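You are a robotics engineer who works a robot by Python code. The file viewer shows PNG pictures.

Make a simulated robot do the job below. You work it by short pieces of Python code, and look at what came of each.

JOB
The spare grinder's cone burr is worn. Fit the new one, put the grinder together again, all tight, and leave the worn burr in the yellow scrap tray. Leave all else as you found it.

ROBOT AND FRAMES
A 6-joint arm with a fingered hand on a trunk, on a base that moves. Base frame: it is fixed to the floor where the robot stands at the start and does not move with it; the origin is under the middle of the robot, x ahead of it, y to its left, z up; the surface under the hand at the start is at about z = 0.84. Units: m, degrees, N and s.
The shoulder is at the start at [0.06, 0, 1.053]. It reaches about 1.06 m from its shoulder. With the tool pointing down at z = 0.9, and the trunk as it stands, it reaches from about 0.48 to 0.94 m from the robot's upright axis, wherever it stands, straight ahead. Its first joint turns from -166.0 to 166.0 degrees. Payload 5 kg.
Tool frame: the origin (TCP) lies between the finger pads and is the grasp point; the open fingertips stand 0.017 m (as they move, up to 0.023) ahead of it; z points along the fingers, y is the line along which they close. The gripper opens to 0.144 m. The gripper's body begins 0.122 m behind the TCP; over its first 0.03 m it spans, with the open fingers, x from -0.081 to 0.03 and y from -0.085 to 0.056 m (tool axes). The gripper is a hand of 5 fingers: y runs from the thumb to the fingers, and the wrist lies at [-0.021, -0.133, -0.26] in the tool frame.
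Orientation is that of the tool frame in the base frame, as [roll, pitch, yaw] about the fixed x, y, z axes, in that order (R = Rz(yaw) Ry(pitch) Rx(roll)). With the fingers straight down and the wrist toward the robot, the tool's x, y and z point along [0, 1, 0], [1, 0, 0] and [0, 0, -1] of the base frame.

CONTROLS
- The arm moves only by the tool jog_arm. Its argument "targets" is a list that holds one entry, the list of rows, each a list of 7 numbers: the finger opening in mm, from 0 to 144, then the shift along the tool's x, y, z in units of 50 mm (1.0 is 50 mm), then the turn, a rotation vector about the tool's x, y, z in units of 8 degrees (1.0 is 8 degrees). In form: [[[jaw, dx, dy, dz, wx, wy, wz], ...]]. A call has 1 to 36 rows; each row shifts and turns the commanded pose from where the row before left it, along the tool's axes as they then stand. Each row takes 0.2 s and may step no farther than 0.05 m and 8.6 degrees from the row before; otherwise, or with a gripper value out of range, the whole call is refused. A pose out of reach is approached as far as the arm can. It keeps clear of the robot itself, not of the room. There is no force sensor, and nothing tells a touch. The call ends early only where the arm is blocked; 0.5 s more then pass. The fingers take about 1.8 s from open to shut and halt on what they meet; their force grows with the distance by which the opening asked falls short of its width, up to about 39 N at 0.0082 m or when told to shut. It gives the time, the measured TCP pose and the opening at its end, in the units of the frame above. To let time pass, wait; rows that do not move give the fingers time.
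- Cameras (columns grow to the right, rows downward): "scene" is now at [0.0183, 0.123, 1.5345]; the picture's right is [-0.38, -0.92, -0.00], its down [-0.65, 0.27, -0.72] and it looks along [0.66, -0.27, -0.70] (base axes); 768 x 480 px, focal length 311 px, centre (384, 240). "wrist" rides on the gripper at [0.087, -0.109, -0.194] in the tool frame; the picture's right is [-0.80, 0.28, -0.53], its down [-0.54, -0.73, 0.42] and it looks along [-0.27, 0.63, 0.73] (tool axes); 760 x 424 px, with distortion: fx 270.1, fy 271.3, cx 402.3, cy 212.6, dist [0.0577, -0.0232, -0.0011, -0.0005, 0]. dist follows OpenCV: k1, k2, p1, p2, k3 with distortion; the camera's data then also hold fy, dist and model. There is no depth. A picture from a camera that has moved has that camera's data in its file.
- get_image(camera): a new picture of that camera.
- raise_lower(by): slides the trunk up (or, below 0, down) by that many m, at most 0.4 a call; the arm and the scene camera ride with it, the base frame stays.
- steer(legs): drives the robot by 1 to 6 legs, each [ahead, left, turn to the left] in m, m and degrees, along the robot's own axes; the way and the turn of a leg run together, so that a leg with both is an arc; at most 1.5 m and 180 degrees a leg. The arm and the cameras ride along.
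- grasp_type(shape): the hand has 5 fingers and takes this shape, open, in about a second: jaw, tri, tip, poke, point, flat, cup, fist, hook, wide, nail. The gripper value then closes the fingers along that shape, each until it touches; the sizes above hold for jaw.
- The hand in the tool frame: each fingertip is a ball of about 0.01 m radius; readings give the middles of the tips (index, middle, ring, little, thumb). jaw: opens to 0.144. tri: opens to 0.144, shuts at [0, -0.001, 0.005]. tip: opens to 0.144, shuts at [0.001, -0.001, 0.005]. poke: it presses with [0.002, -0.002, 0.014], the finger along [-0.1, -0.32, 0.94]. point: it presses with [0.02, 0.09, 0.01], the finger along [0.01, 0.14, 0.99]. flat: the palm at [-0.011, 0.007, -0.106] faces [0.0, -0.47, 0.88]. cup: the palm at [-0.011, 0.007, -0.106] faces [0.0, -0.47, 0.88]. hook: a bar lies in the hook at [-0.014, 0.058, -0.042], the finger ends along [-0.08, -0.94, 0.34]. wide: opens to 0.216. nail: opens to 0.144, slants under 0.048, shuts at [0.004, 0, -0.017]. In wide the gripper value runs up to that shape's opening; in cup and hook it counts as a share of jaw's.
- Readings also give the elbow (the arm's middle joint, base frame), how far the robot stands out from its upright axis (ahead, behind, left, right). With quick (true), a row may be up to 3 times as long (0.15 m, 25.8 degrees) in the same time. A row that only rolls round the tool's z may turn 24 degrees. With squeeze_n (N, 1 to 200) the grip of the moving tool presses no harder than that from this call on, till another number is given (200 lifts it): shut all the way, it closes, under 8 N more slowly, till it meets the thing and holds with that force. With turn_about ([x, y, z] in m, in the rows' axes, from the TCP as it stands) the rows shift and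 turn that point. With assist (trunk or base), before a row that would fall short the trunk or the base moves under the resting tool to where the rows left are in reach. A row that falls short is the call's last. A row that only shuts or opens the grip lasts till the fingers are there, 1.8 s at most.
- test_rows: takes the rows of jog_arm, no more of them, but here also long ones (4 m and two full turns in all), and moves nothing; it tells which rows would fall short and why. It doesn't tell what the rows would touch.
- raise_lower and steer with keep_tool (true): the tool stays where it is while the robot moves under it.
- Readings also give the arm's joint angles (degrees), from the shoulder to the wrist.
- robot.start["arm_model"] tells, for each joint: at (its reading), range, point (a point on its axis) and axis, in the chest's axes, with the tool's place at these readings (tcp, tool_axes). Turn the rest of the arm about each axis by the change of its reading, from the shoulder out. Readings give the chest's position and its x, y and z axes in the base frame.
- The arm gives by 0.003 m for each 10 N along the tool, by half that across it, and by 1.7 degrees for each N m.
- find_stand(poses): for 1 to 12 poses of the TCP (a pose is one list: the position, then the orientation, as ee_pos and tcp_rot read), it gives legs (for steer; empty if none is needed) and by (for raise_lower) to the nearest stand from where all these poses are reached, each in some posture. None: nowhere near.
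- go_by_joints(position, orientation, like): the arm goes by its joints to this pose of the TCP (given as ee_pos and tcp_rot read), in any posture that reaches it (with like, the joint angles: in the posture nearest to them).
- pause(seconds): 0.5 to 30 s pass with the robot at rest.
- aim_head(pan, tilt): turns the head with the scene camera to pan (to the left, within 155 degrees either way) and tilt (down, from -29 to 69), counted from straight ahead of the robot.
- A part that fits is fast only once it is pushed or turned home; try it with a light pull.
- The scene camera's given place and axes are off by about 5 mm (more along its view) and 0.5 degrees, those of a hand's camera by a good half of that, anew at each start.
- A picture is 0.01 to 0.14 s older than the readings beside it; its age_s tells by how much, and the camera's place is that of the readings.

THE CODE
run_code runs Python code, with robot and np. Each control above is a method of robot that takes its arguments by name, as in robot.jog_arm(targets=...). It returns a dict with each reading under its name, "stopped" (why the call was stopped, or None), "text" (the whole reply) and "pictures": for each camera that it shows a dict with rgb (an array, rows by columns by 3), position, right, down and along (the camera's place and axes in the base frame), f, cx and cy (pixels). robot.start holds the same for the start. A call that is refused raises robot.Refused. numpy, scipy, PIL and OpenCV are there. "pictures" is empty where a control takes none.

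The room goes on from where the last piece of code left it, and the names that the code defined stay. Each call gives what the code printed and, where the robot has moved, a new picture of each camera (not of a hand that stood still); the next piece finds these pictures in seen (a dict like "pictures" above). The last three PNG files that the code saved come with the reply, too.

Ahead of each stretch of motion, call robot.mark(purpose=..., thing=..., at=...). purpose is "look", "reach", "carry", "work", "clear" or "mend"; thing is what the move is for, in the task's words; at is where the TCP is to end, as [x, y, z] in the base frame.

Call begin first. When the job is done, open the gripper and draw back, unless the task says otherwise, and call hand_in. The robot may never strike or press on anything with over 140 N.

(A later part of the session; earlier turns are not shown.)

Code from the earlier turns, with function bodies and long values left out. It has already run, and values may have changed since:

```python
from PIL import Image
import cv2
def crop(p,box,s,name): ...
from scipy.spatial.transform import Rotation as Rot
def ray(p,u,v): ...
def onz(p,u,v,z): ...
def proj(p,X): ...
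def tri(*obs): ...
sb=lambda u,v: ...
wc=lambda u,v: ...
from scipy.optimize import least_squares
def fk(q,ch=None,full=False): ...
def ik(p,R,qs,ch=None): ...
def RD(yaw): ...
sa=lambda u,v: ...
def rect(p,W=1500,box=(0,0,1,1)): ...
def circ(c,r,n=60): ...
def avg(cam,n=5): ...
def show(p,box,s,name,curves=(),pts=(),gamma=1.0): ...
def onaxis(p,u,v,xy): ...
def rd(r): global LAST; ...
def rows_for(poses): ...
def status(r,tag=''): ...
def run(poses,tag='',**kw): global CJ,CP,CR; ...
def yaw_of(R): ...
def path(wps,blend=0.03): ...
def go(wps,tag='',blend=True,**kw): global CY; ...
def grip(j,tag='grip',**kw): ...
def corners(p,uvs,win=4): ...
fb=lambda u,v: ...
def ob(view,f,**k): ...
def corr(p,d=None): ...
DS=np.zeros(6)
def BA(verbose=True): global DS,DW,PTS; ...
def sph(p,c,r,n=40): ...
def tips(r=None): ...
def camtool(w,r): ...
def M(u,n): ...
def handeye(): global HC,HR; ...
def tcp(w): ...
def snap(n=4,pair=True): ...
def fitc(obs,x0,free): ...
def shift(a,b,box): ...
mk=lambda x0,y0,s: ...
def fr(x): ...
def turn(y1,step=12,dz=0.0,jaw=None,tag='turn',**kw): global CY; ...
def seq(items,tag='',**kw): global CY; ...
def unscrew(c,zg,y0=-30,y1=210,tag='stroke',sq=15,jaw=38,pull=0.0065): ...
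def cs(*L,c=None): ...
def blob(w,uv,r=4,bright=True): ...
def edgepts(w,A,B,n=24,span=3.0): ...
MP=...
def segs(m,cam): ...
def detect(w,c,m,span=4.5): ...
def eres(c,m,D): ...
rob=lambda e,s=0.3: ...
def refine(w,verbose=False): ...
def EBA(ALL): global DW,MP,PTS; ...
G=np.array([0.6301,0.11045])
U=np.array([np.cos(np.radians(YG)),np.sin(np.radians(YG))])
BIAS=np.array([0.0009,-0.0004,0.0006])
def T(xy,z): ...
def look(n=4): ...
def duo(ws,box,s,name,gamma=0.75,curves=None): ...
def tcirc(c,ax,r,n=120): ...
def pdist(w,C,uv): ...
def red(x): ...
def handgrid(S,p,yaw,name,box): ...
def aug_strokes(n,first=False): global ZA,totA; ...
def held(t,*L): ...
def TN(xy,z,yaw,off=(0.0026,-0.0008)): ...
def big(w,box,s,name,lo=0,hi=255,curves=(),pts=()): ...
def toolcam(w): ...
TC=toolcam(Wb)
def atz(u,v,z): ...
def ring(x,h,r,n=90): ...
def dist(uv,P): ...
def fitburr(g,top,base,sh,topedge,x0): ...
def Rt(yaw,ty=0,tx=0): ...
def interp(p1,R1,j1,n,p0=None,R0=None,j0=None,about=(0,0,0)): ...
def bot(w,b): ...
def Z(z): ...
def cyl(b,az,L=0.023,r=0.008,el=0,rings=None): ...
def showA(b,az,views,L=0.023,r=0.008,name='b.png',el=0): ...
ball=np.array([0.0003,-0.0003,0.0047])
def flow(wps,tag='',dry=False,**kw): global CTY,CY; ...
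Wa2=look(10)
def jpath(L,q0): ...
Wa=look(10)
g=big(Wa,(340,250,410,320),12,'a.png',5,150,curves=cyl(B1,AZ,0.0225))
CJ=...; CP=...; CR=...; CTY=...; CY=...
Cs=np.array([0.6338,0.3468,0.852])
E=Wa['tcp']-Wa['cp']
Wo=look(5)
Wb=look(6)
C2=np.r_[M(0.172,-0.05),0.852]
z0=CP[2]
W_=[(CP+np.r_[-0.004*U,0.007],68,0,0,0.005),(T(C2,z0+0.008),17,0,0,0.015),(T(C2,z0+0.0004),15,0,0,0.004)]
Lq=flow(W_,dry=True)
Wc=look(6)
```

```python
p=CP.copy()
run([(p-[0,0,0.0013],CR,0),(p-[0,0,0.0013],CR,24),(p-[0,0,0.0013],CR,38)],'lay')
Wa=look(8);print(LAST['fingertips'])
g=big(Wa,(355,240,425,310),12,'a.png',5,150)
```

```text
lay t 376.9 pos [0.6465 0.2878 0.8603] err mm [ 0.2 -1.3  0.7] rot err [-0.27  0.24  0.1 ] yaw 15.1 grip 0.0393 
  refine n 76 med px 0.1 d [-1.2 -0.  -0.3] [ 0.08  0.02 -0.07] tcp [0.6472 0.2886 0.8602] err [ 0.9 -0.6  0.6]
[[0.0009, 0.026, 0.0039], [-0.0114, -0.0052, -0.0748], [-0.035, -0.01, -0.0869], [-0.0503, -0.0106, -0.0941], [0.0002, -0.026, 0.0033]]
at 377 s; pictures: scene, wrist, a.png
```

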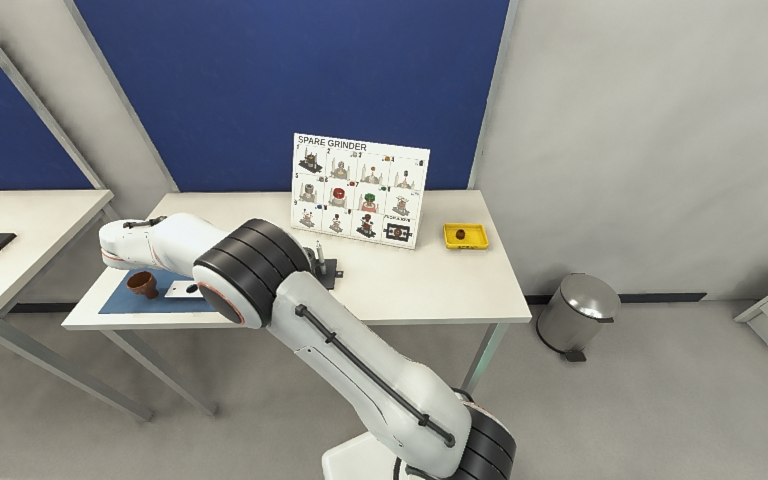

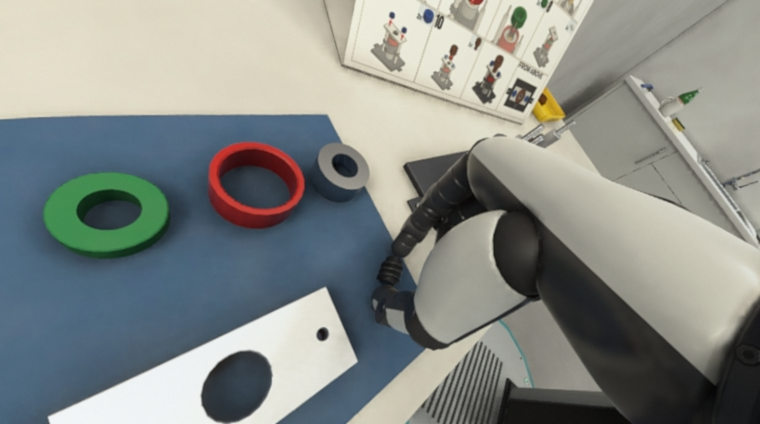

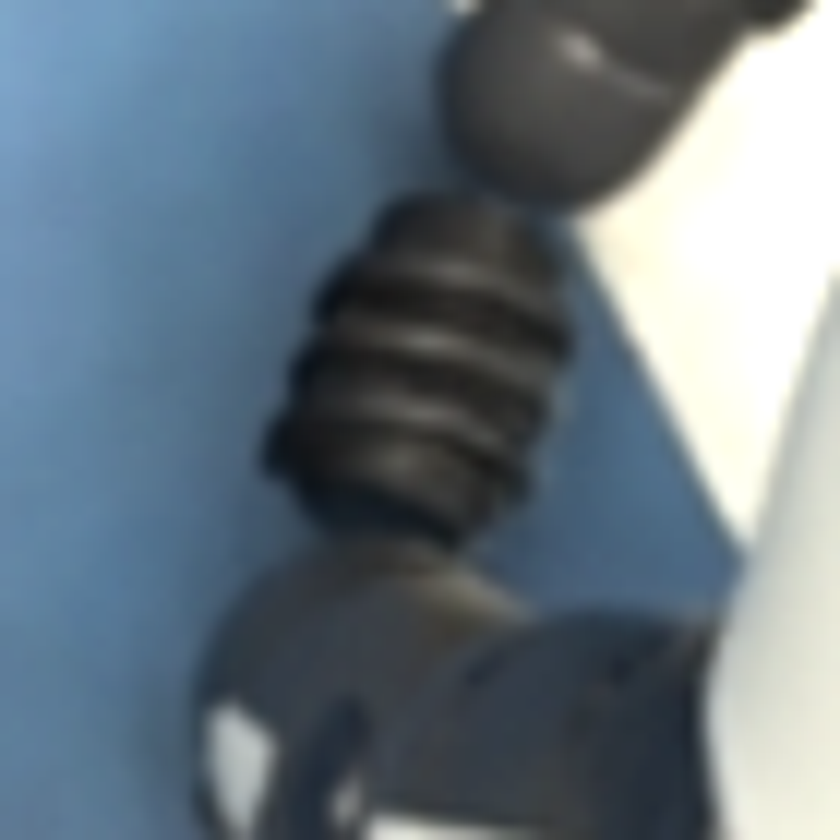

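```python
Dc=onz(Wa,*g(372,525),0.852);Bc=onz(Wa,*g(468,245),0.852);print(Dc,Bc,np.degrees(np.arctan2(*(Dc-Bc)[[1,0]])),np.linalg.norm(Dc-Bc))
W_end=Wa;obs_end=(g(372,525),g(468,245))
AZ=float(np.degrees(np.arctan2(*(Dc-Bc)[[1,0]])));aA=(Dc-Bc)/np.linalg.norm(Dc-Bc)
Rp=Rt(AZ,-40);pp=(Dc+Bc)/2+aA*0.001+[0,0,0.0025]-Rp@ball;print(pp)
robot.mark(purpose='reach',thing='feed-screw nut of the cone burr',at=[*map(float,pp)])
flow([(CP+[0,0,0.032],15,0,40,0.011),(T(pp,0.900),AZ,-40,40,0.01),(T(pp,0.892),AZ,-40,40,0.005)],'over screw')
Wa=look(10);print(LAST['fingertips'])
g=big(Wa,(320,250,400,330),11,'a.png',5,150,curves=cyl(Dc-aA*0.0225,AZ,0.0225))
```

```text
[0.6462 0.2992 0.852 ] [0.6527 0.2766 0.852 ] 105.89415289610174 0.023554712176026105
[0.6487 0.2916 0.8583]
over screw t 380.9 pos [0.6488 0.291  0.8914] err mm [ 1. -1. -0.] rot err [-0.41 -0.04 -0.16] yaw 105.8 grip 0.0385 
  refine n 82 med px 0.09 d [ 0.6 -0.1  1.2] [-0.08 -0.04 -0.19] tcp [0.6488 0.2914 0.8904] err [ 1.  -0.7 -1. ]
[[-0.0004, 0.0302, 0.0056], [-0.0122, -0.006, -0.0681], [-0.0351, -0.0097, -0.0776], [-0.0513, -0.0119, -0.0878], [0.0002, -0.0314, 0.0039]]
at 381 s; pictures: scene, wrist, a.png
```

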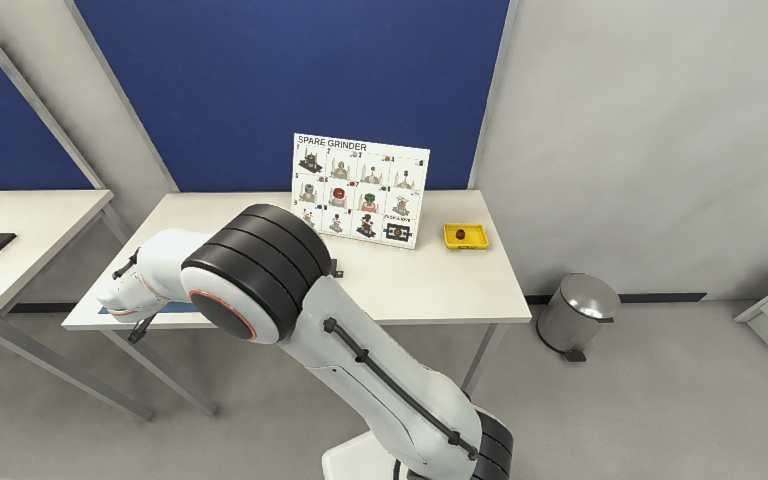

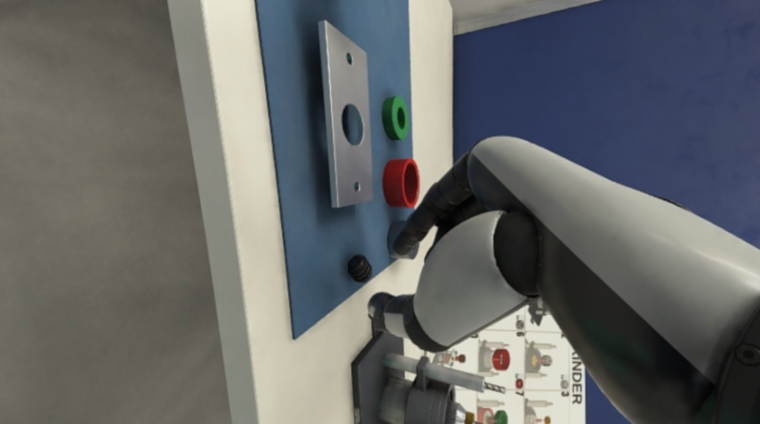

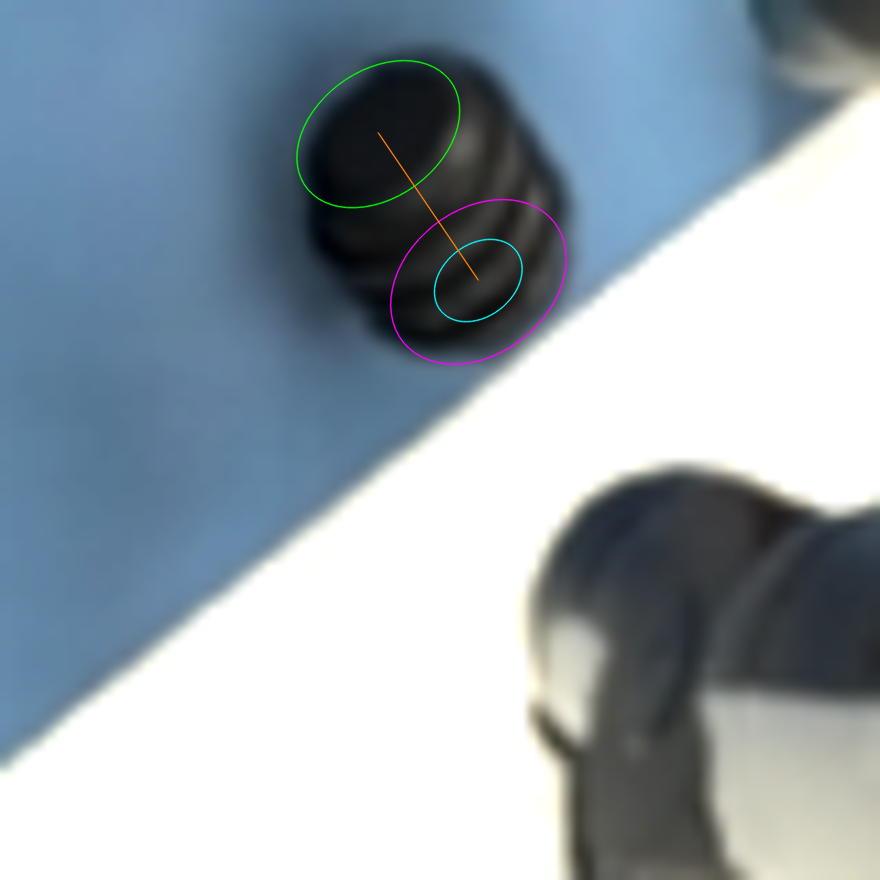

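```python
X,e=tri((W_end,*obs_end[0]),(Wa,*g(380,128)));print(X,e)
E=Wa['tcp']-Wa['cp'];E=np.array([0.001,-0.0005,-0.0006])
pp=(Dc+Bc)/2+aA*0.0015+[0,0,0.0015]-Rp@ball
flow([(pp-E+[0,0,0.012],AZ,-40,36,0.007),(pp-E,AZ,-40,36,0.004)],'down')
Wo=look(10);print(LAST['fingertips'],pp)
g=big(Wo,(355,235,430,310),11,'a.png',5,150,curves=cyl(Dc-aA*0.0225,AZ,0.0225))
```

```text
[0.6463 0.2995 0.8523] [0.0001, 0.0001]
down t 382.6 pos [0.6473 0.2914 0.8595] err mm [-0.3 -1.2  1.6] rot err [-0.29 -0.08 -0.19] yaw 105.7 grip 0.0385 
  refine n 65 med px 0.13 d [ 0.5 -0.7  0.7] [-0.1  -0.11  0.05] tcp [0.6486 0.2915 0.8594] err [ 1.1 -1.1  1.5]
[[-0.0002, 0.0289, 0.0048], [-0.0122, -0.006, -0.0681], [-0.0351, -0.0097, -0.0776], [-0.0524, -0.0118, -0.0873], [-0.0003, -0.0293, 0.004]] [0.6486 0.2921 0.8573]
at 383 s; pictures: scene, wrist, a.png
```

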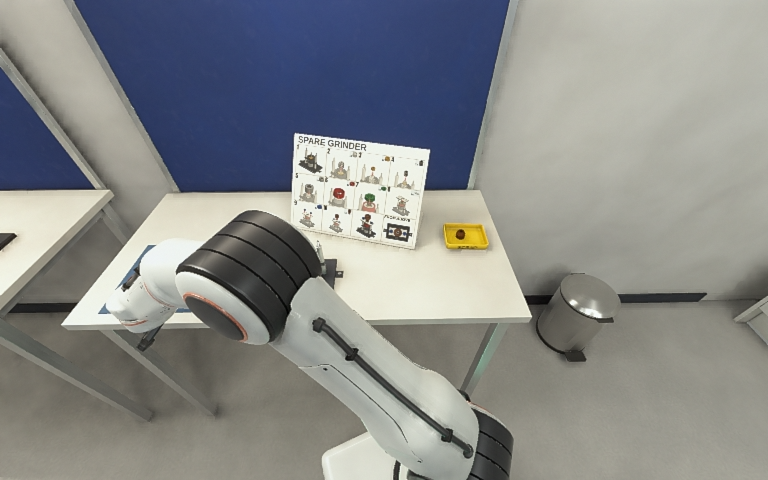

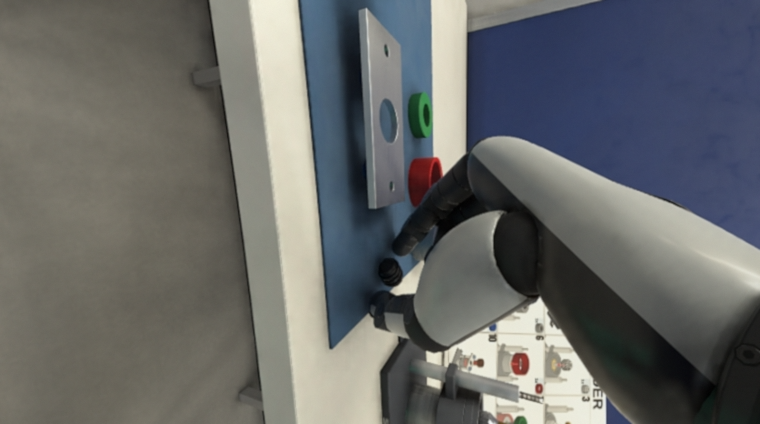

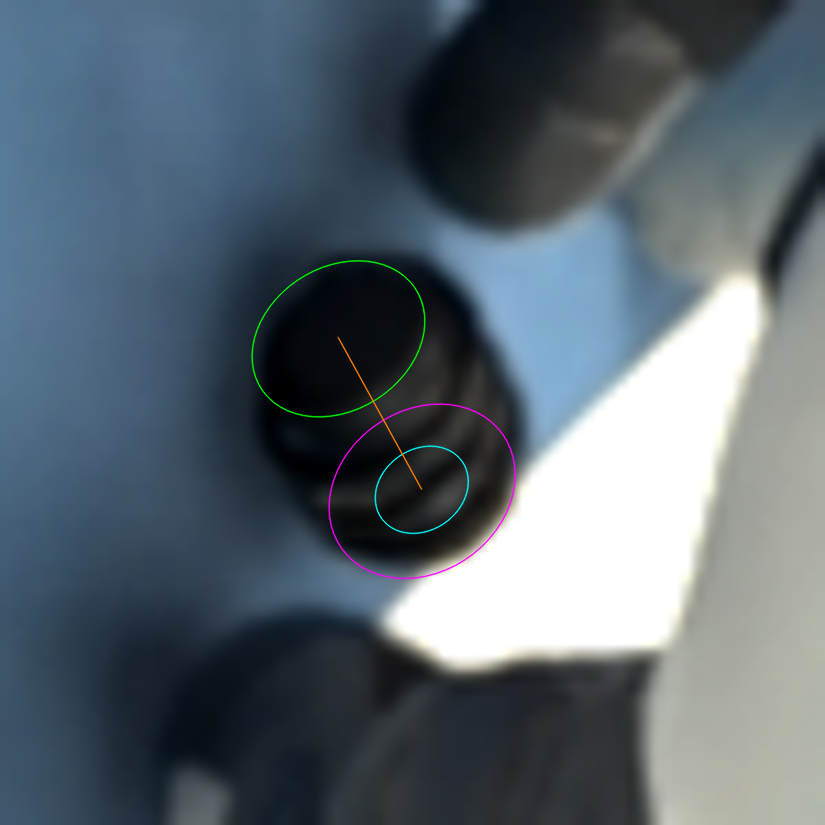

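```python
p=CP+[0,0,0.0012]
run([(p,CR,36),(p,CR,0)],'grip',squeeze_n=8)
Wg=look(8);print(LAST['fingertips'])
robot.mark(purpose='carry',thing='feed-screw nut of the cone burr',at=[*map(float,G),0.968])
if LAST['grip_width']>0.010 and abs(LAST['fingertips'][0][0])<0.005:
    run([(p+[0,0,0.004],CR,0),(p+[0,0,0.010],CR,0),(p+[0,0,0.018],CR,0)],'lift')
Wu=look(8);print(LAST['fingertips'])
duo([Wo,Wg,Wu],(365,240,420,305),9,'a.png',gamma=.5)
```

```text
grip t 383.5 pos [0.6479 0.2903 0.8597] err mm [ 0.3 -2.3  0.6] rot err [-0.31 -0.01 -0.16] yaw 105.8 grip 0.0255 
  refine n 72 med px 0.14 d [ 0.9 -0.1  1. ] [-0.11 -0.16 -0.1 ] tcp [0.6495 0.292  0.8599] err [ 1.9 -0.6  0.8]
[[-0.0002, 0.0232, 0.0059], [-0.0122, -0.006, -0.0681], [-0.0351, -0.0097, -0.0776], [-0.0524, -0.0118, -0.0873], [-0.0001, -0.0242, 0.0038]]
lift t 384.9 pos [0.6465 0.2908 0.8771] err mm [-1.1 -1.8  0. ] rot err [-0.31 -0.01 -0.16] yaw 105.8 grip 0.0138 
  refine n 73 med px 0.1 d [ 0.4 -0.6  0.9] [-0.07 -0.05  0.  ] tcp [0.6482 0.2914 0.8762] err [ 0.7 -1.2 -0.8]
[[0.0012, 0.0163, 0.0057], [-0.0124, -0.0044, -0.0765], [-0.0353, -0.0088, -0.0868], [-0.0509, -0.009, -0.0963], [0.0011, -0.02, 0.0042]]
at 385 s; pictures: scene, wrist, a.png
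```

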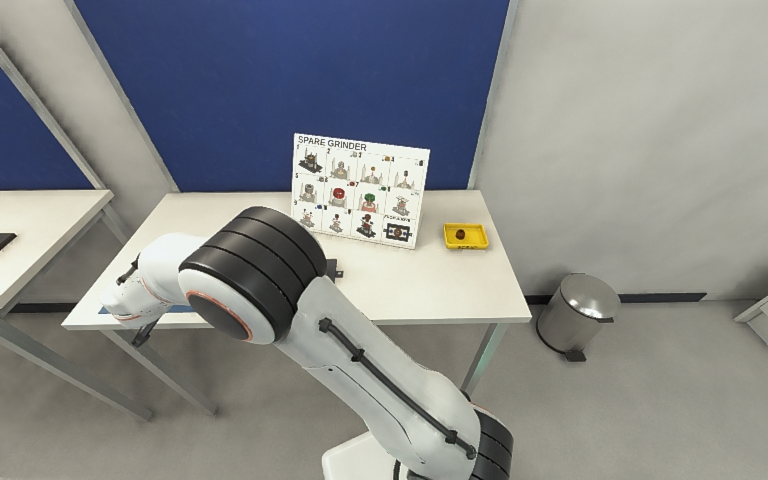

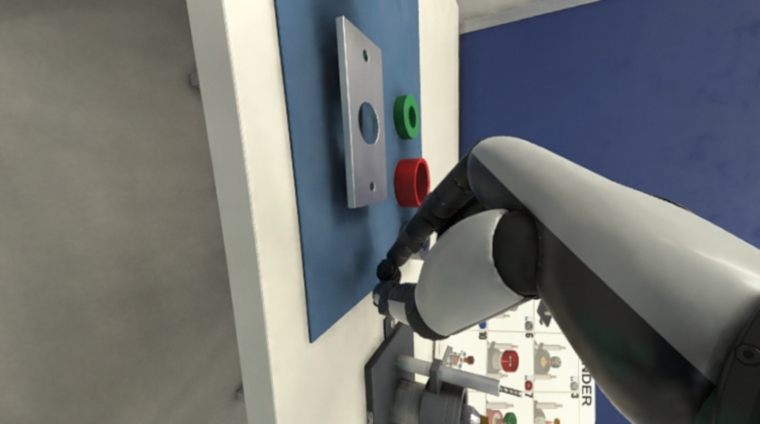

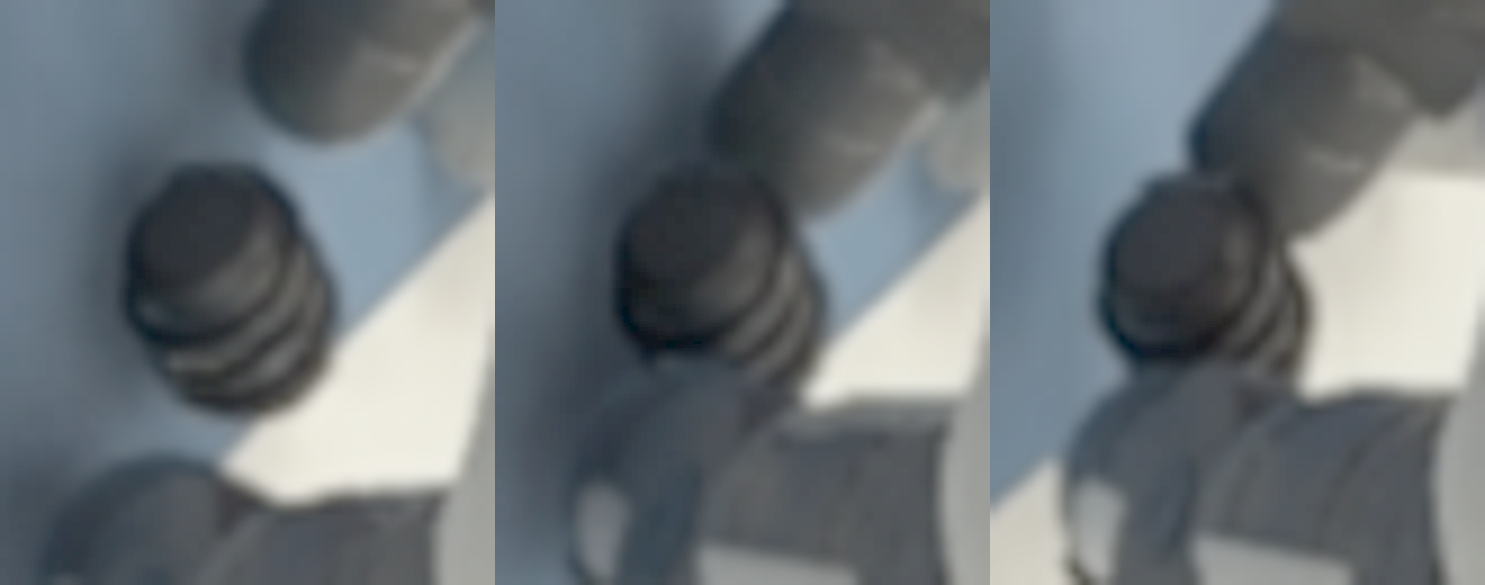

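```python
Wu=look(14)
def intool(w,P): Rw=tcp(w['raw'])[1];return (np.array(P)-w['tcp'])@Rw
b0=intool(Wo,Dc-aA*0.0225);d0=intool(Wo,Dc);print(b0,d0,(d0-b0)/0.0225)
def cylT(b,a,rings):
    u=np.cross(a,[0,1,0.]);u/=np.linalg.norm(u);v=np.cross(a,u);th=np.linspace(0,2*np.pi,90)[:,None]
    return [b+a*h+rr*(np.cos(th)*u+np.sin(th)*v) for h,rr in rings]
RINGS=[(0,0.008),(0.0225,0.006),(0.0205,0.008),(0.004,0.0097)]
a0=(d0-b0)/0.0225
gO=big(dict(TC,rgb=Wo['rgb']),(370,250,410,292),18,'a.png',5,100,curves=cylT(b0,a0,RINGS));i1=np.array(Image.open('a.png'))
gU=big(dict(TC,rgb=Wu['rgb']),(370,250,410,292),18,'a.png',5,100);i2=np.array(Image.open('a.png'))
Image.fromarray(np.concatenate([i1,i2],1)).save('a.png')
```

```text
refine n 73 med px 0.11 d [ 0.4 -0.6  0.9] [-0.07 -0.05  0.  ] tcp [0.6482 0.2914 0.8762] err [ 0.7 -1.2 -0.8]
[-0.0062 -0.0002  0.0149] [ 0.0109 -0.0002  0.0004] [ 0.7623 -0.0022 -0.6473]
at 385 s; pictures: a.png
```

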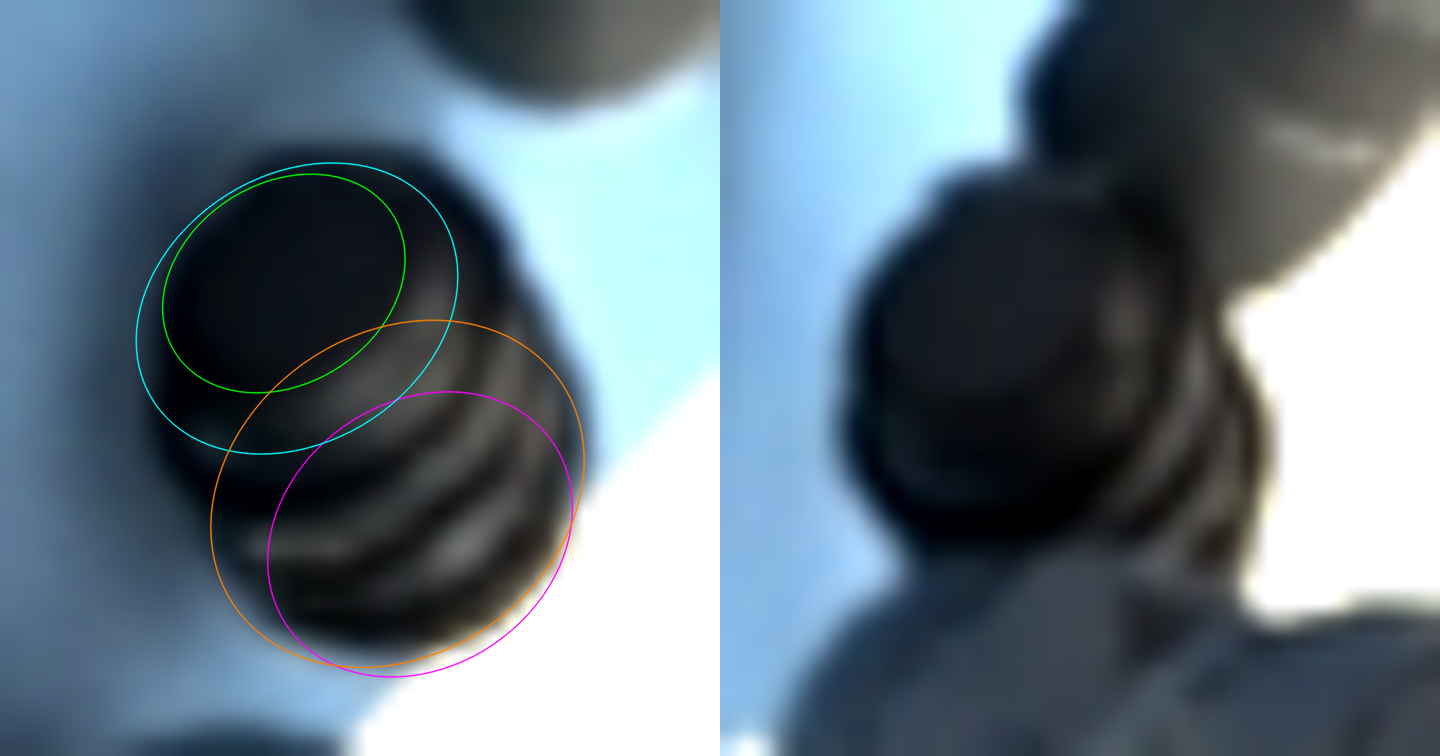

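```python
bS=np.array([-0.0055,-0.0017,0.0157]);PY=90;Rq=Rt(PY,50)
def at(z,xy=G,R=Rq,b=bS,E=BIAS): return np.r_[xy[:2],z]-R@b-E
W_=[(CP+[0,0,0.07],AZ,-36,0,0.025),(T(G+0.10*U,1.025),100,8,0,0.03),(at(1.005),PY,50,0,0.03),(at(0.968),PY,50,0,0.01)]
Lq=flow(W_,dry=True);print(len(Lq),robot.test_rows(targets=[rows_for(Lq)])['text'][:120]);Q=jpath(Lq,LAST['joint angles']);print(Q[:,5].min(),np.abs(np.diff(Q[:,:7],axis=0)).max(0).round(0))
flow(W_,'to shaft')
Wa=look(14);Sa=corr(avg('scene',14));print(LAST['fingertips'])
gA=big(dict(TC,rgb=Wa['rgb']),(365,245,420,300),15,'a.png',5,130)
gS=big(Sa,(282,228,322,268),20,'b.png',5,200,curves=cs((0.959,0.0037),(0.9485,0.0093)))
```

```text
19 every row is in reach
fingertips at the last pose, as now bent (base frame): [[0.647, 0.106, 0.979], [0.626, 0.034, 1.02
35.696296401444776 [ 5.  4.  0.  3. 17.  7. 13.]
to shaft t 389.2 pos [0.632  0.1013 0.9817] err mm [ 1.1 -1.1 -0. ] rot err [-0.1   0.19 -0.07] yaw 89.7 grip 0.0154 
  refine n 152 med px 0.15 d [ 0.2 -1.2  0.4] [-0.15  0.07 -0.15] tcp [0.6323 0.1009 0.9815] err [ 1.4 -1.5 -0.2]
[[0.0007, 0.0171, 0.006], [-0.0118, -0.0048, -0.0794], [-0.0353, -0.0079, -0.0879], [-0.0524, -0.0104, -0.0961], [0.0011, -0.02, 0.0042]]
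at 389 s; pictures: scene, wrist, a.png, b.png
```

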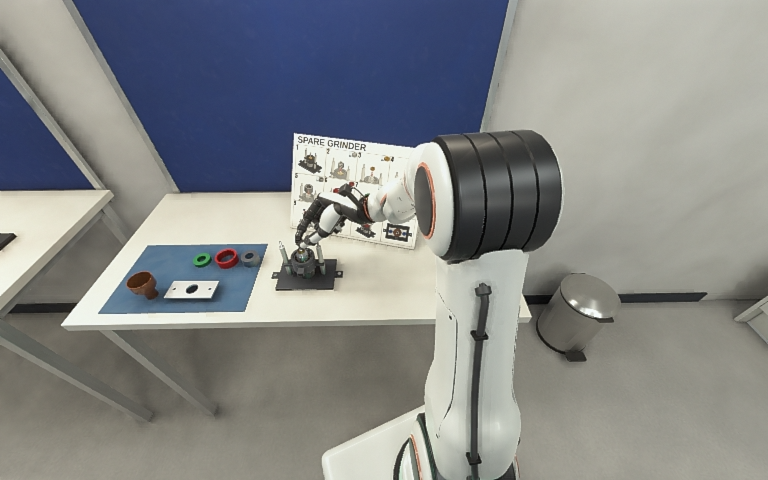

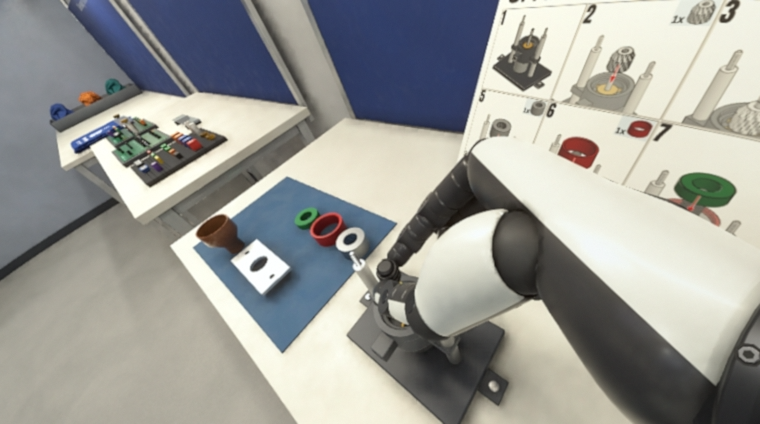

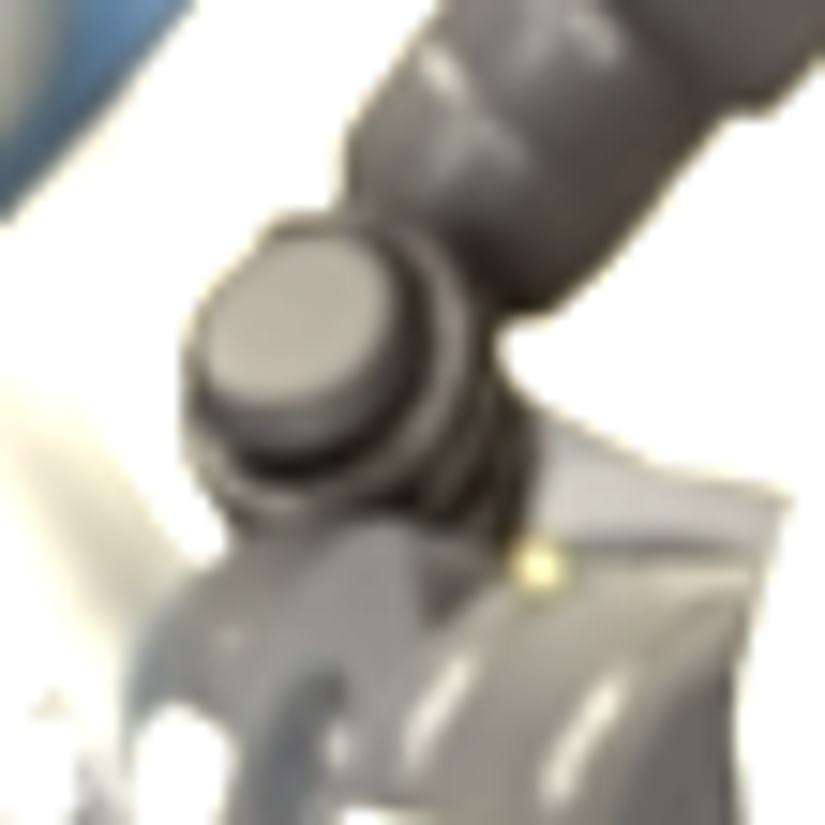

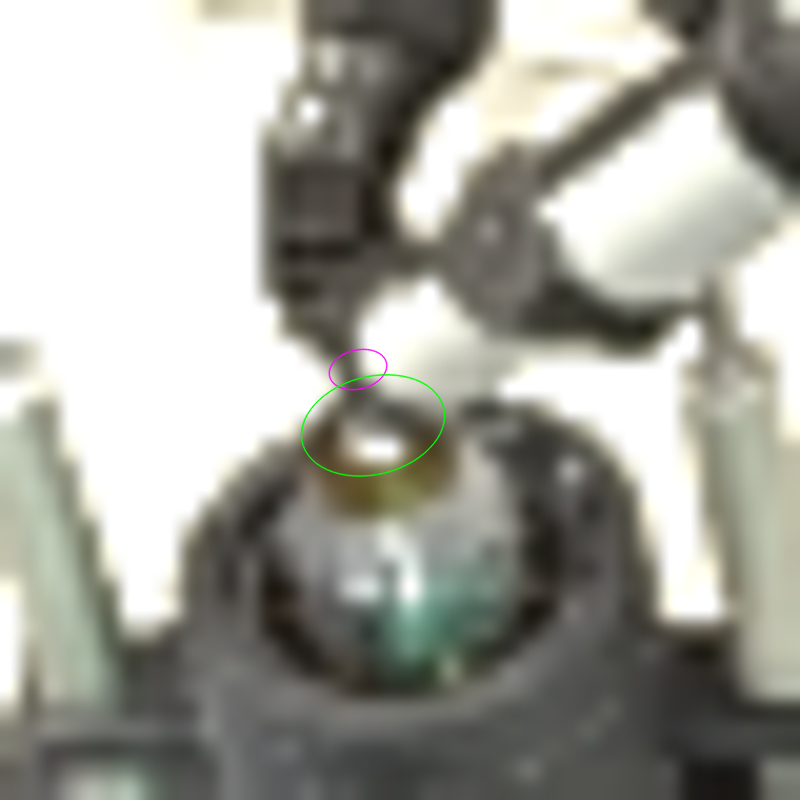

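```python
from scipy.ndimage import map_coordinates
def radial_edges(w,c,r0,r1,sign=-1,n=36,skip=()):
    im=w['rgb'].astype(float).mean(2);out=[]
    for k in range(n):
        th=2*np.pi*k/n;d=np.array([np.cos(th),np.sin(th)]);rr=np.arange(r0,r1,0.1)
        v=map_coordinates(im,[c[1]+rr*d[1],c[0]+rr*d[0]],order=3);gr=sign*np.gradient(v);i=gr.argmax()
        out.append((c+rr[i]*d,gr[i]*10))
    return out
ed=radial_edges(Wa,np.array([384.4,265.5]),3.5,8.2)
pts=np.array([e[0] for e in ed]);print(np.round([e[1] for e in ed]))
el=cv2.fitEllipse(pts.astype(np.float32));print(el)
def axis(x): return Rot.from_rotvec([x[3]*0.643,x[4],x[3]*0.766]).apply(a0)
def f(x):
    a=axis(x);top=x[:3];C=cylT(top,a,[(0,x[5])])[0];C=cylT(top,a,[(0,x[5])])[0]
    o=[dist(p_,C)/0.15 for p_ in pts]
    mid=top-a*0.010
    o+=[(mid[1]+0.0006)/0.0004,x[3]/0.06,x[4]/0.08]
    return o
r=least_squares(f,np.r_[d0,0,0,0.0057],x_scale=[1e-3]*3+[.02]*2+[1e-4]);x=r.x;aS=axis(x);print((x[:3]*1e3).round(2),np.degrees(x[3:5]).round(1),x[5],np.round(r.fun,1))
bS1=x[:3]-aS*0.0225;print(bS1,aS)
RINGS=[(0,0.008),(0.0225,x[5]),(0.0205,0.0078),(0.004,0.0097),(0.0165,0.0097)]
big(dict(TC,rgb=Wa['rgb']),(365,245,420,300),15,'a.png',5,130,curves=cylT(bS1,aS,RINGS))
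Rw=tcp(Wa['raw'])[1];print('bottom-G',Wa['tcp']+Rw@bS1-np.r_[G,0],'axis',Rw@aS)
```

```text
[29. 27. 28. 27. 26. 25. 24. 24. 21. 20. 22. 23. 23. 25. 36. 32. 17. 14.
 12.  9.  7.  6.  5.  6.  8. 14. 26. 27. 24. 20. 21. 23. 29. 31. 31. 30.]
((384.5018615722656, 265.99383544921875), (9.394256591796875, 13.593748092651367), 54.730281829833984)
[10.46  0.04  2.72] [ 3.8 -6.6] 0.005725228220695963 [ 0.3  0.8  0.6  1.2  0.7  0.4  0.2 -0.4 -0.9 -1.2 -0.6 -1.1 -0.2  0.1
  1.6  0.8  1.2 -0.6  0.4 -1.2 -0.9 -1.9 -2.1 -2.2 -0.   2.2  3.3  1.9
  0.7 -0.3 -0.4 -0.5 -0.6 -0.5 -0.8 -0.2 -0.   1.1 -1.4]
[-0.0082 -0.0014  0.0152] [ 0.8302  0.0644 -0.5537]
bottom-G [ 0.0008 -0.0032  0.9654] axis [0.068  0.1094 0.9917]
at 389 s; pictures: a.png
```

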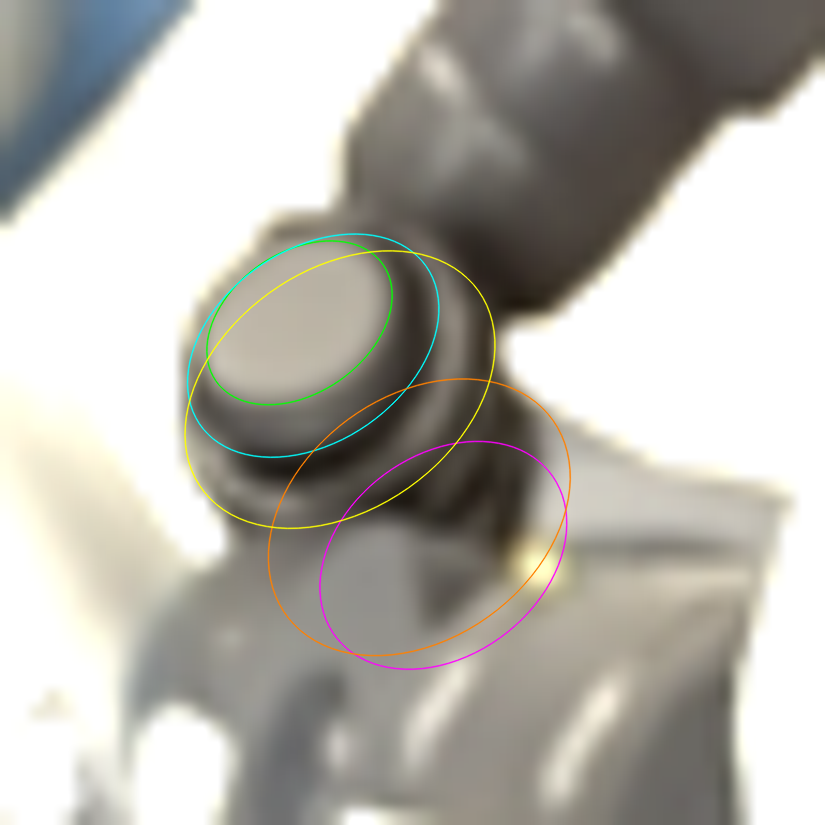

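```python
def refineS(w):
    d=np.zeros(6)
    for sp in (3.0,2.0):
        D=detect(w,corr(w,DS+d),MP,sp)
        r=least_squares(lambda x:np.r_[rob(eres(corr(w,DS+x),MP,D),0.6 if sp>2.5 else .3),x/np.array([.002]*3+[.003]*3)],d,x_scale=1e-3);d=r.x
    c=corr(w,DS+d);e=eres(c,MP,D);print('  scene refine',len(D),np.median(np.abs(e)).round(2),(d[:3]*1e3).round(1),np.degrees(d[3:]).round(2));return c
Sa=refineS(avg('scene',16))
def fitscrew(topuv,rightu):
    def f(x):
        a=axis(x);top=x[:3]
        o=list((np.ravel(proj(TC,top))-topuv)/0.15)
        o+=[(proj(TC,cylT(top-a*0.0225,a,[(0.004,0.0097)])[0])[:,0].max()+0.45-rightu)/0.4]
        mid=top-a*0.010
        o+=[(mid[1]+0.0006)/0.0005,(a[1]-0.02)/0.03,x[4]/0.1,((top-d0)@a0)/0.0007]
        return o
    r=least_squares(f,np.r_[d0,0,0],x_scale=[1e-3]*3+[.02]*2);x=r.x;a=axis(x);print((x[:3]*1e3).round(2),np.degrees(x[3:5]).round(1),np.round(r.fun,1));return x[:3]-a*0.0225,a
bS1,aS=fitscrew(np.array([384.4,265.6]),400.2);print(bS1,aS)
print('bottom-G',Wa['tcp']+Rw@bS1-np.r_[G,0],'axis',Rw@aS)
big(dict(TC,rgb=Wa['rgb']),(365,245,420,300),15,'a.png',5,130,curves=cylT(bS1,aS,RINGS))
gS=big(Sa,(286,230,316,262),26,'b.png',5,200,curves=[c_@Rw.T+Wa['tcp'] for c_ in cylT(bS1,aS,[(0,0.008),(0.0225,0.0057),(0.004,0.0097),(0.0165,0.0097)])]+cs((0.959,0.0037),(0.941,0.0093)))
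```

```text
scene refine 214 0.14 [0.2 0.  0.5] [-0.04 -0.02  0.02]
[11.24 -0.6   1.08] [1.  4.1] [-0.  -0.1  0.2 -0.3 -0.1  0.7 -0.3]
[-0.0048 -0.001   0.0168] [ 0.7136  0.0161 -0.7004]
bottom-G [0.0012 0.0003 0.967 ] axis [ 0.0195 -0.0779  0.9968]
at 389 s; pictures: a.png, b.png
```

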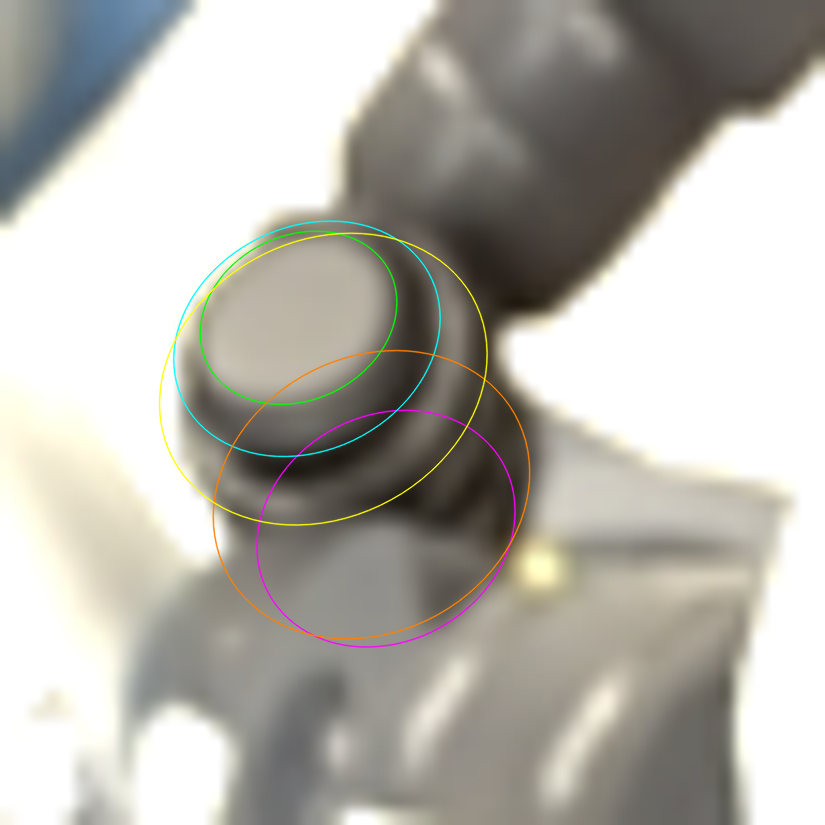

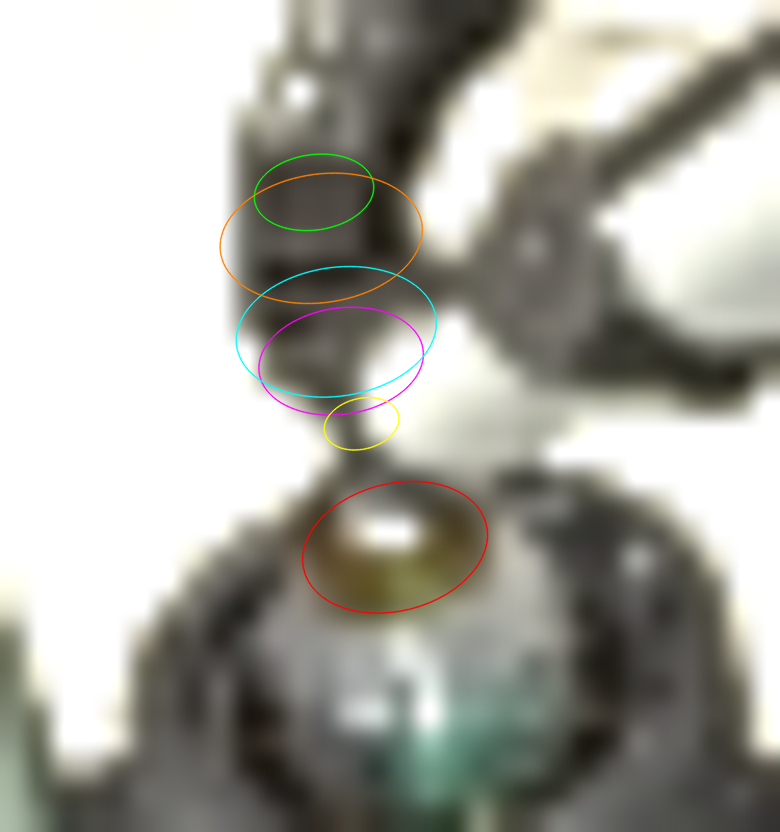

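```python
bS=bS1.copy();TY=45.;Rq=Rt(PY,TY);E=Wa['tcp']-Wa['cp'];E=np.array([0.0012,-0.0012,-0.0002])
run(interp(np.r_[G,0.961]-Rq@bS-E,Rq,0,2,about=bS),'level');CTY=TY
Wb=look(14);Sb=refineS(avg('scene',16));Rw=tcp(Wb['raw'])[1];print('bottom-G',Wb['tcp']+Rw@bS-np.r_[G,0],'axis',Rw@aS,LAST['fingertips'])
big(dict(TC,rgb=Wb['rgb']),(365,245,420,300),15,'a.png',5,130,curves=cylT(bS,aS,RINGS))
gS=big(Sb,(286,230,316,262),26,'b.png',5,200,curves=[c_@Rw.T+Wb['tcp'] for c_ in cylT(bS,aS,[(0,0.008),(0.0225,0.0057),(0.004,0.0097),(0.0165,0.0097)])]+cs((0.959,0.0037),(0.941,0.0093)))
```

```text
level t 390.1 pos [0.6301 0.0998 0.977 ] err mm [ 0.2 -3.4  0.5] rot err [ 0.2   0.14 -0.16] yaw 89.7 grip 0.0154 
  refine n 153 med px 0.15 d [-0.2 -1.4 -0.7] [-0.1   0.09 -0.08] tcp [0.6315 0.1005 0.9767] err [ 1.6 -2.6  0.1]
  scene refine 213 0.15 [0.2 0.  0.4] [-0.04 -0.02  0.03]
bottom-G [ 0.0004 -0.0013  0.9614] axis [0.0168 0.0052 0.9998] [[0.0007, 0.0171, 0.006], [-0.0118, -0.0048, -0.0794], [-0.0353, -0.0079, -0.0879], [-0.0524, -0.0104, -0.0961], [0.0011, -0.02, 0.0042]]
at 390 s; pictures: scene, wrist, a.png, b.png
```

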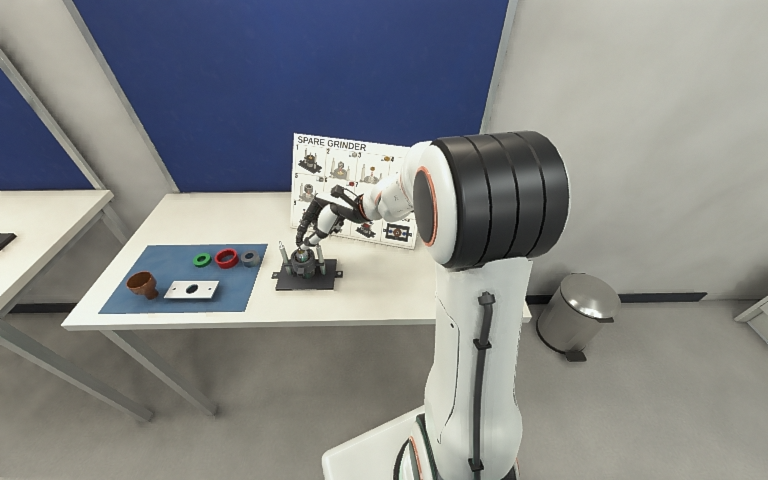

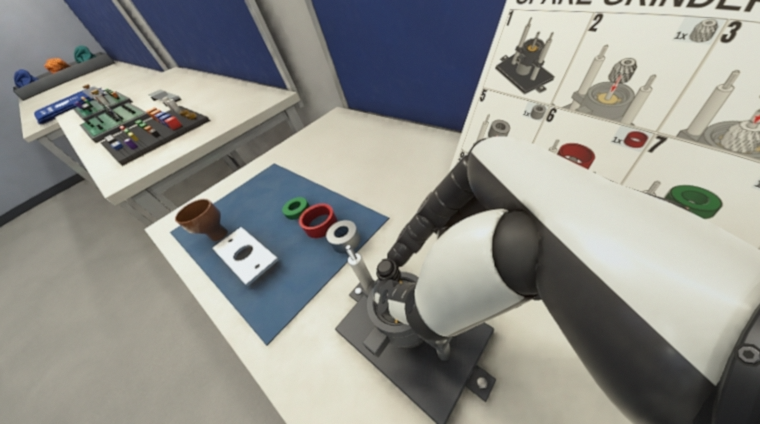

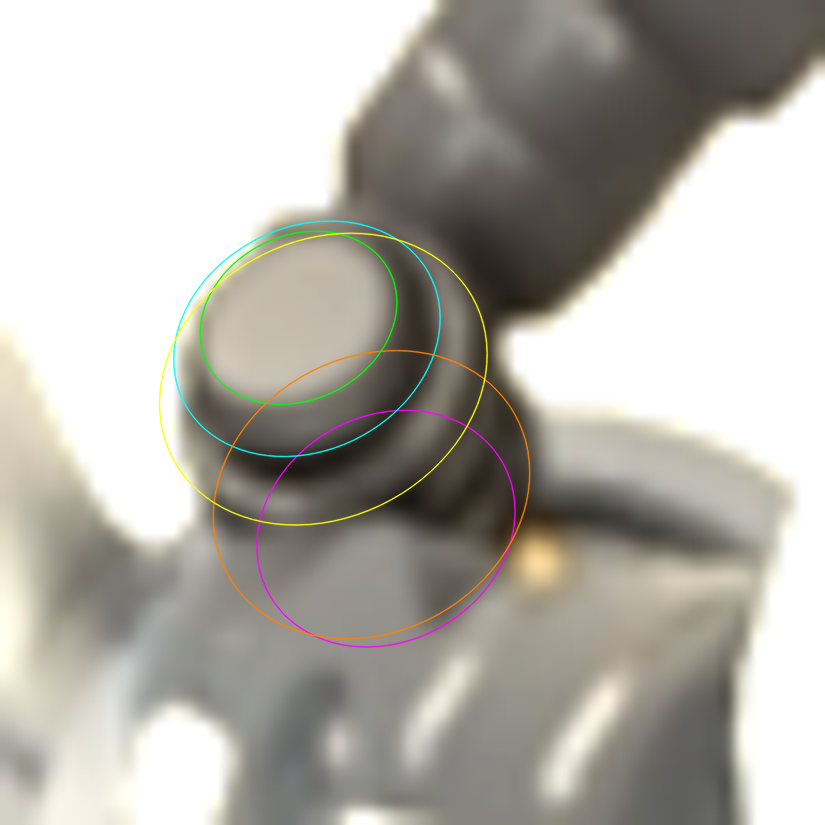

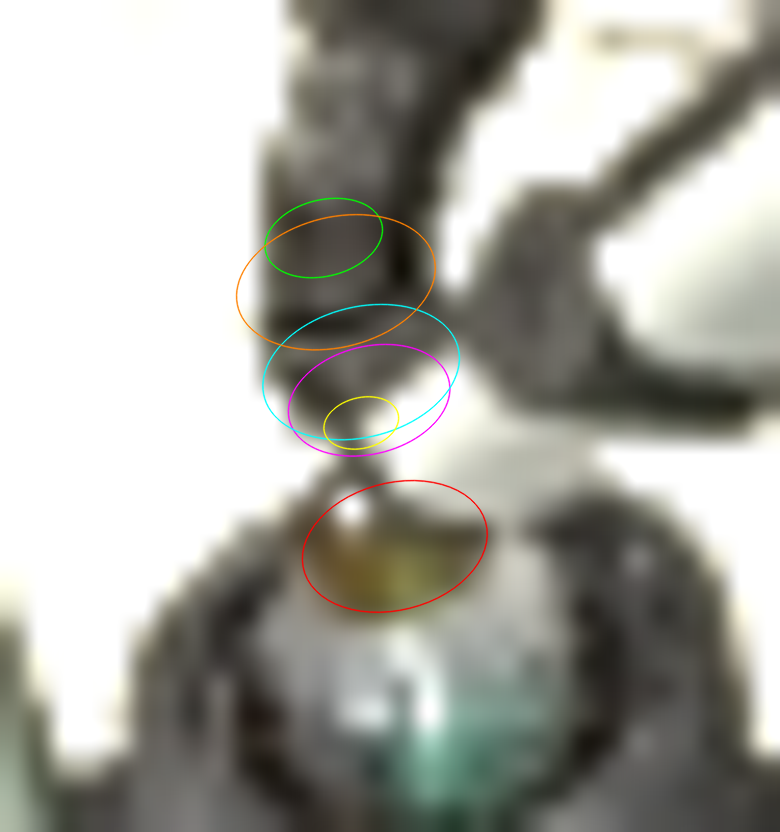

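```python
run([(CP+[-0.0003,0.0008,-0.0013],CR,0)],'trim')
Wc=look(10);Rw=tcp(Wc['raw'])[1];print('bottom-G',Wc['tcp']+Rw@bS-np.r_[G,0])
```

```text
trim t 390.6 pos [0.6303 0.1019 0.9744] err mm [ 0.7 -2.1 -0.8] rot err [ 0.2   0.14 -0.06] yaw 89.8 grip 0.0154 
  refine n 152 med px 0.13 d [-0.4 -1.7  0.1] [-0.07  0.   -0.05] tcp [0.631  0.1026 0.9752] err [ 1.5 -1.4  0. ]
bottom-G [-0.0001  0.0007  0.9599]
at 391 s; pictures: scene, wrist
```

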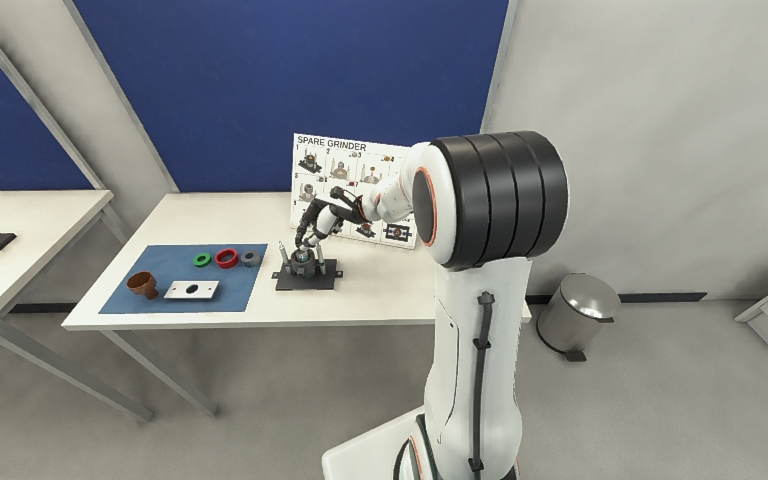

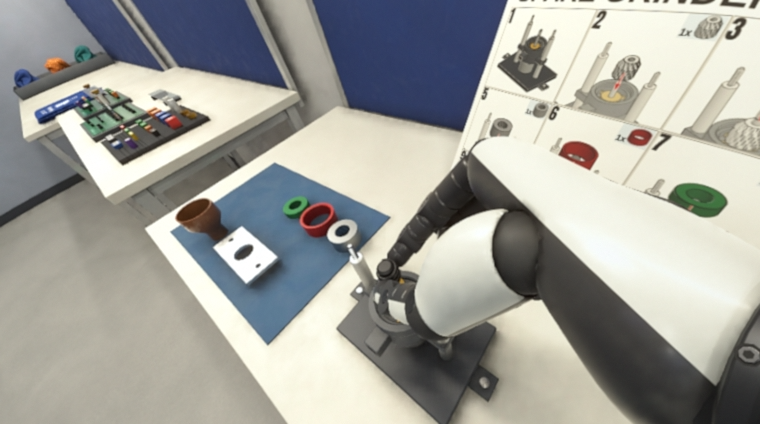

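```python
p=CP+[0,-0.0005,0]
run([(p+[0,0,-0.0004],CR,0),(p+[0,0,-0.0018],CR,0),(p+[0,0,-0.0034],CR,0)],'enter')
Wd=look(10);Rw=tcp(Wd['raw'])[1];print('bottom-G',Wd['tcp']+Rw@bS-np.r_[G,0],LAST['fingertips'])
def inhand(ws,name='a.png',box=(368,248,412,292),s=14,curves=None):
    ims=[]
    for w in ws:
        big(dict(TC,rgb=w['rgb']),box,s,name,5,160,curves=cylT(bS,aS,[(0.0225,0.0057),(0.004,0.0097)]) if curves is None else curves);ims.append(np.array(Image.open(name)))
    Image.fromarray(np.concatenate(ims,1)).save(name)
inhand([Wc,Wd])
```

```text
enter t 391.7 pos [0.6304 0.1027 0.9706] err mm [ 0.8 -0.8 -1.2] rot err [ 0.2   0.14 -0.06] yaw 89.8 grip 0.0154 
  refine n 151 med px 0.15 d [-0.3 -1.9 -0.5] [-0.    0.07 -0.07] tcp [0.6308 0.1025 0.9717] err [ 1.2 -0.9 -0.1]
bottom-G [-0.0003  0.0006  0.9564] [[0.0007, 0.0171, 0.006], [-0.0118, -0.0048, -0.0794], [-0.0353, -0.0079, -0.0879], [-0.0524, -0.0104, -0.0961], [0.0011, -0.02, 0.0042]]
at 392 s; pictures: scene, wrist, a.png
```

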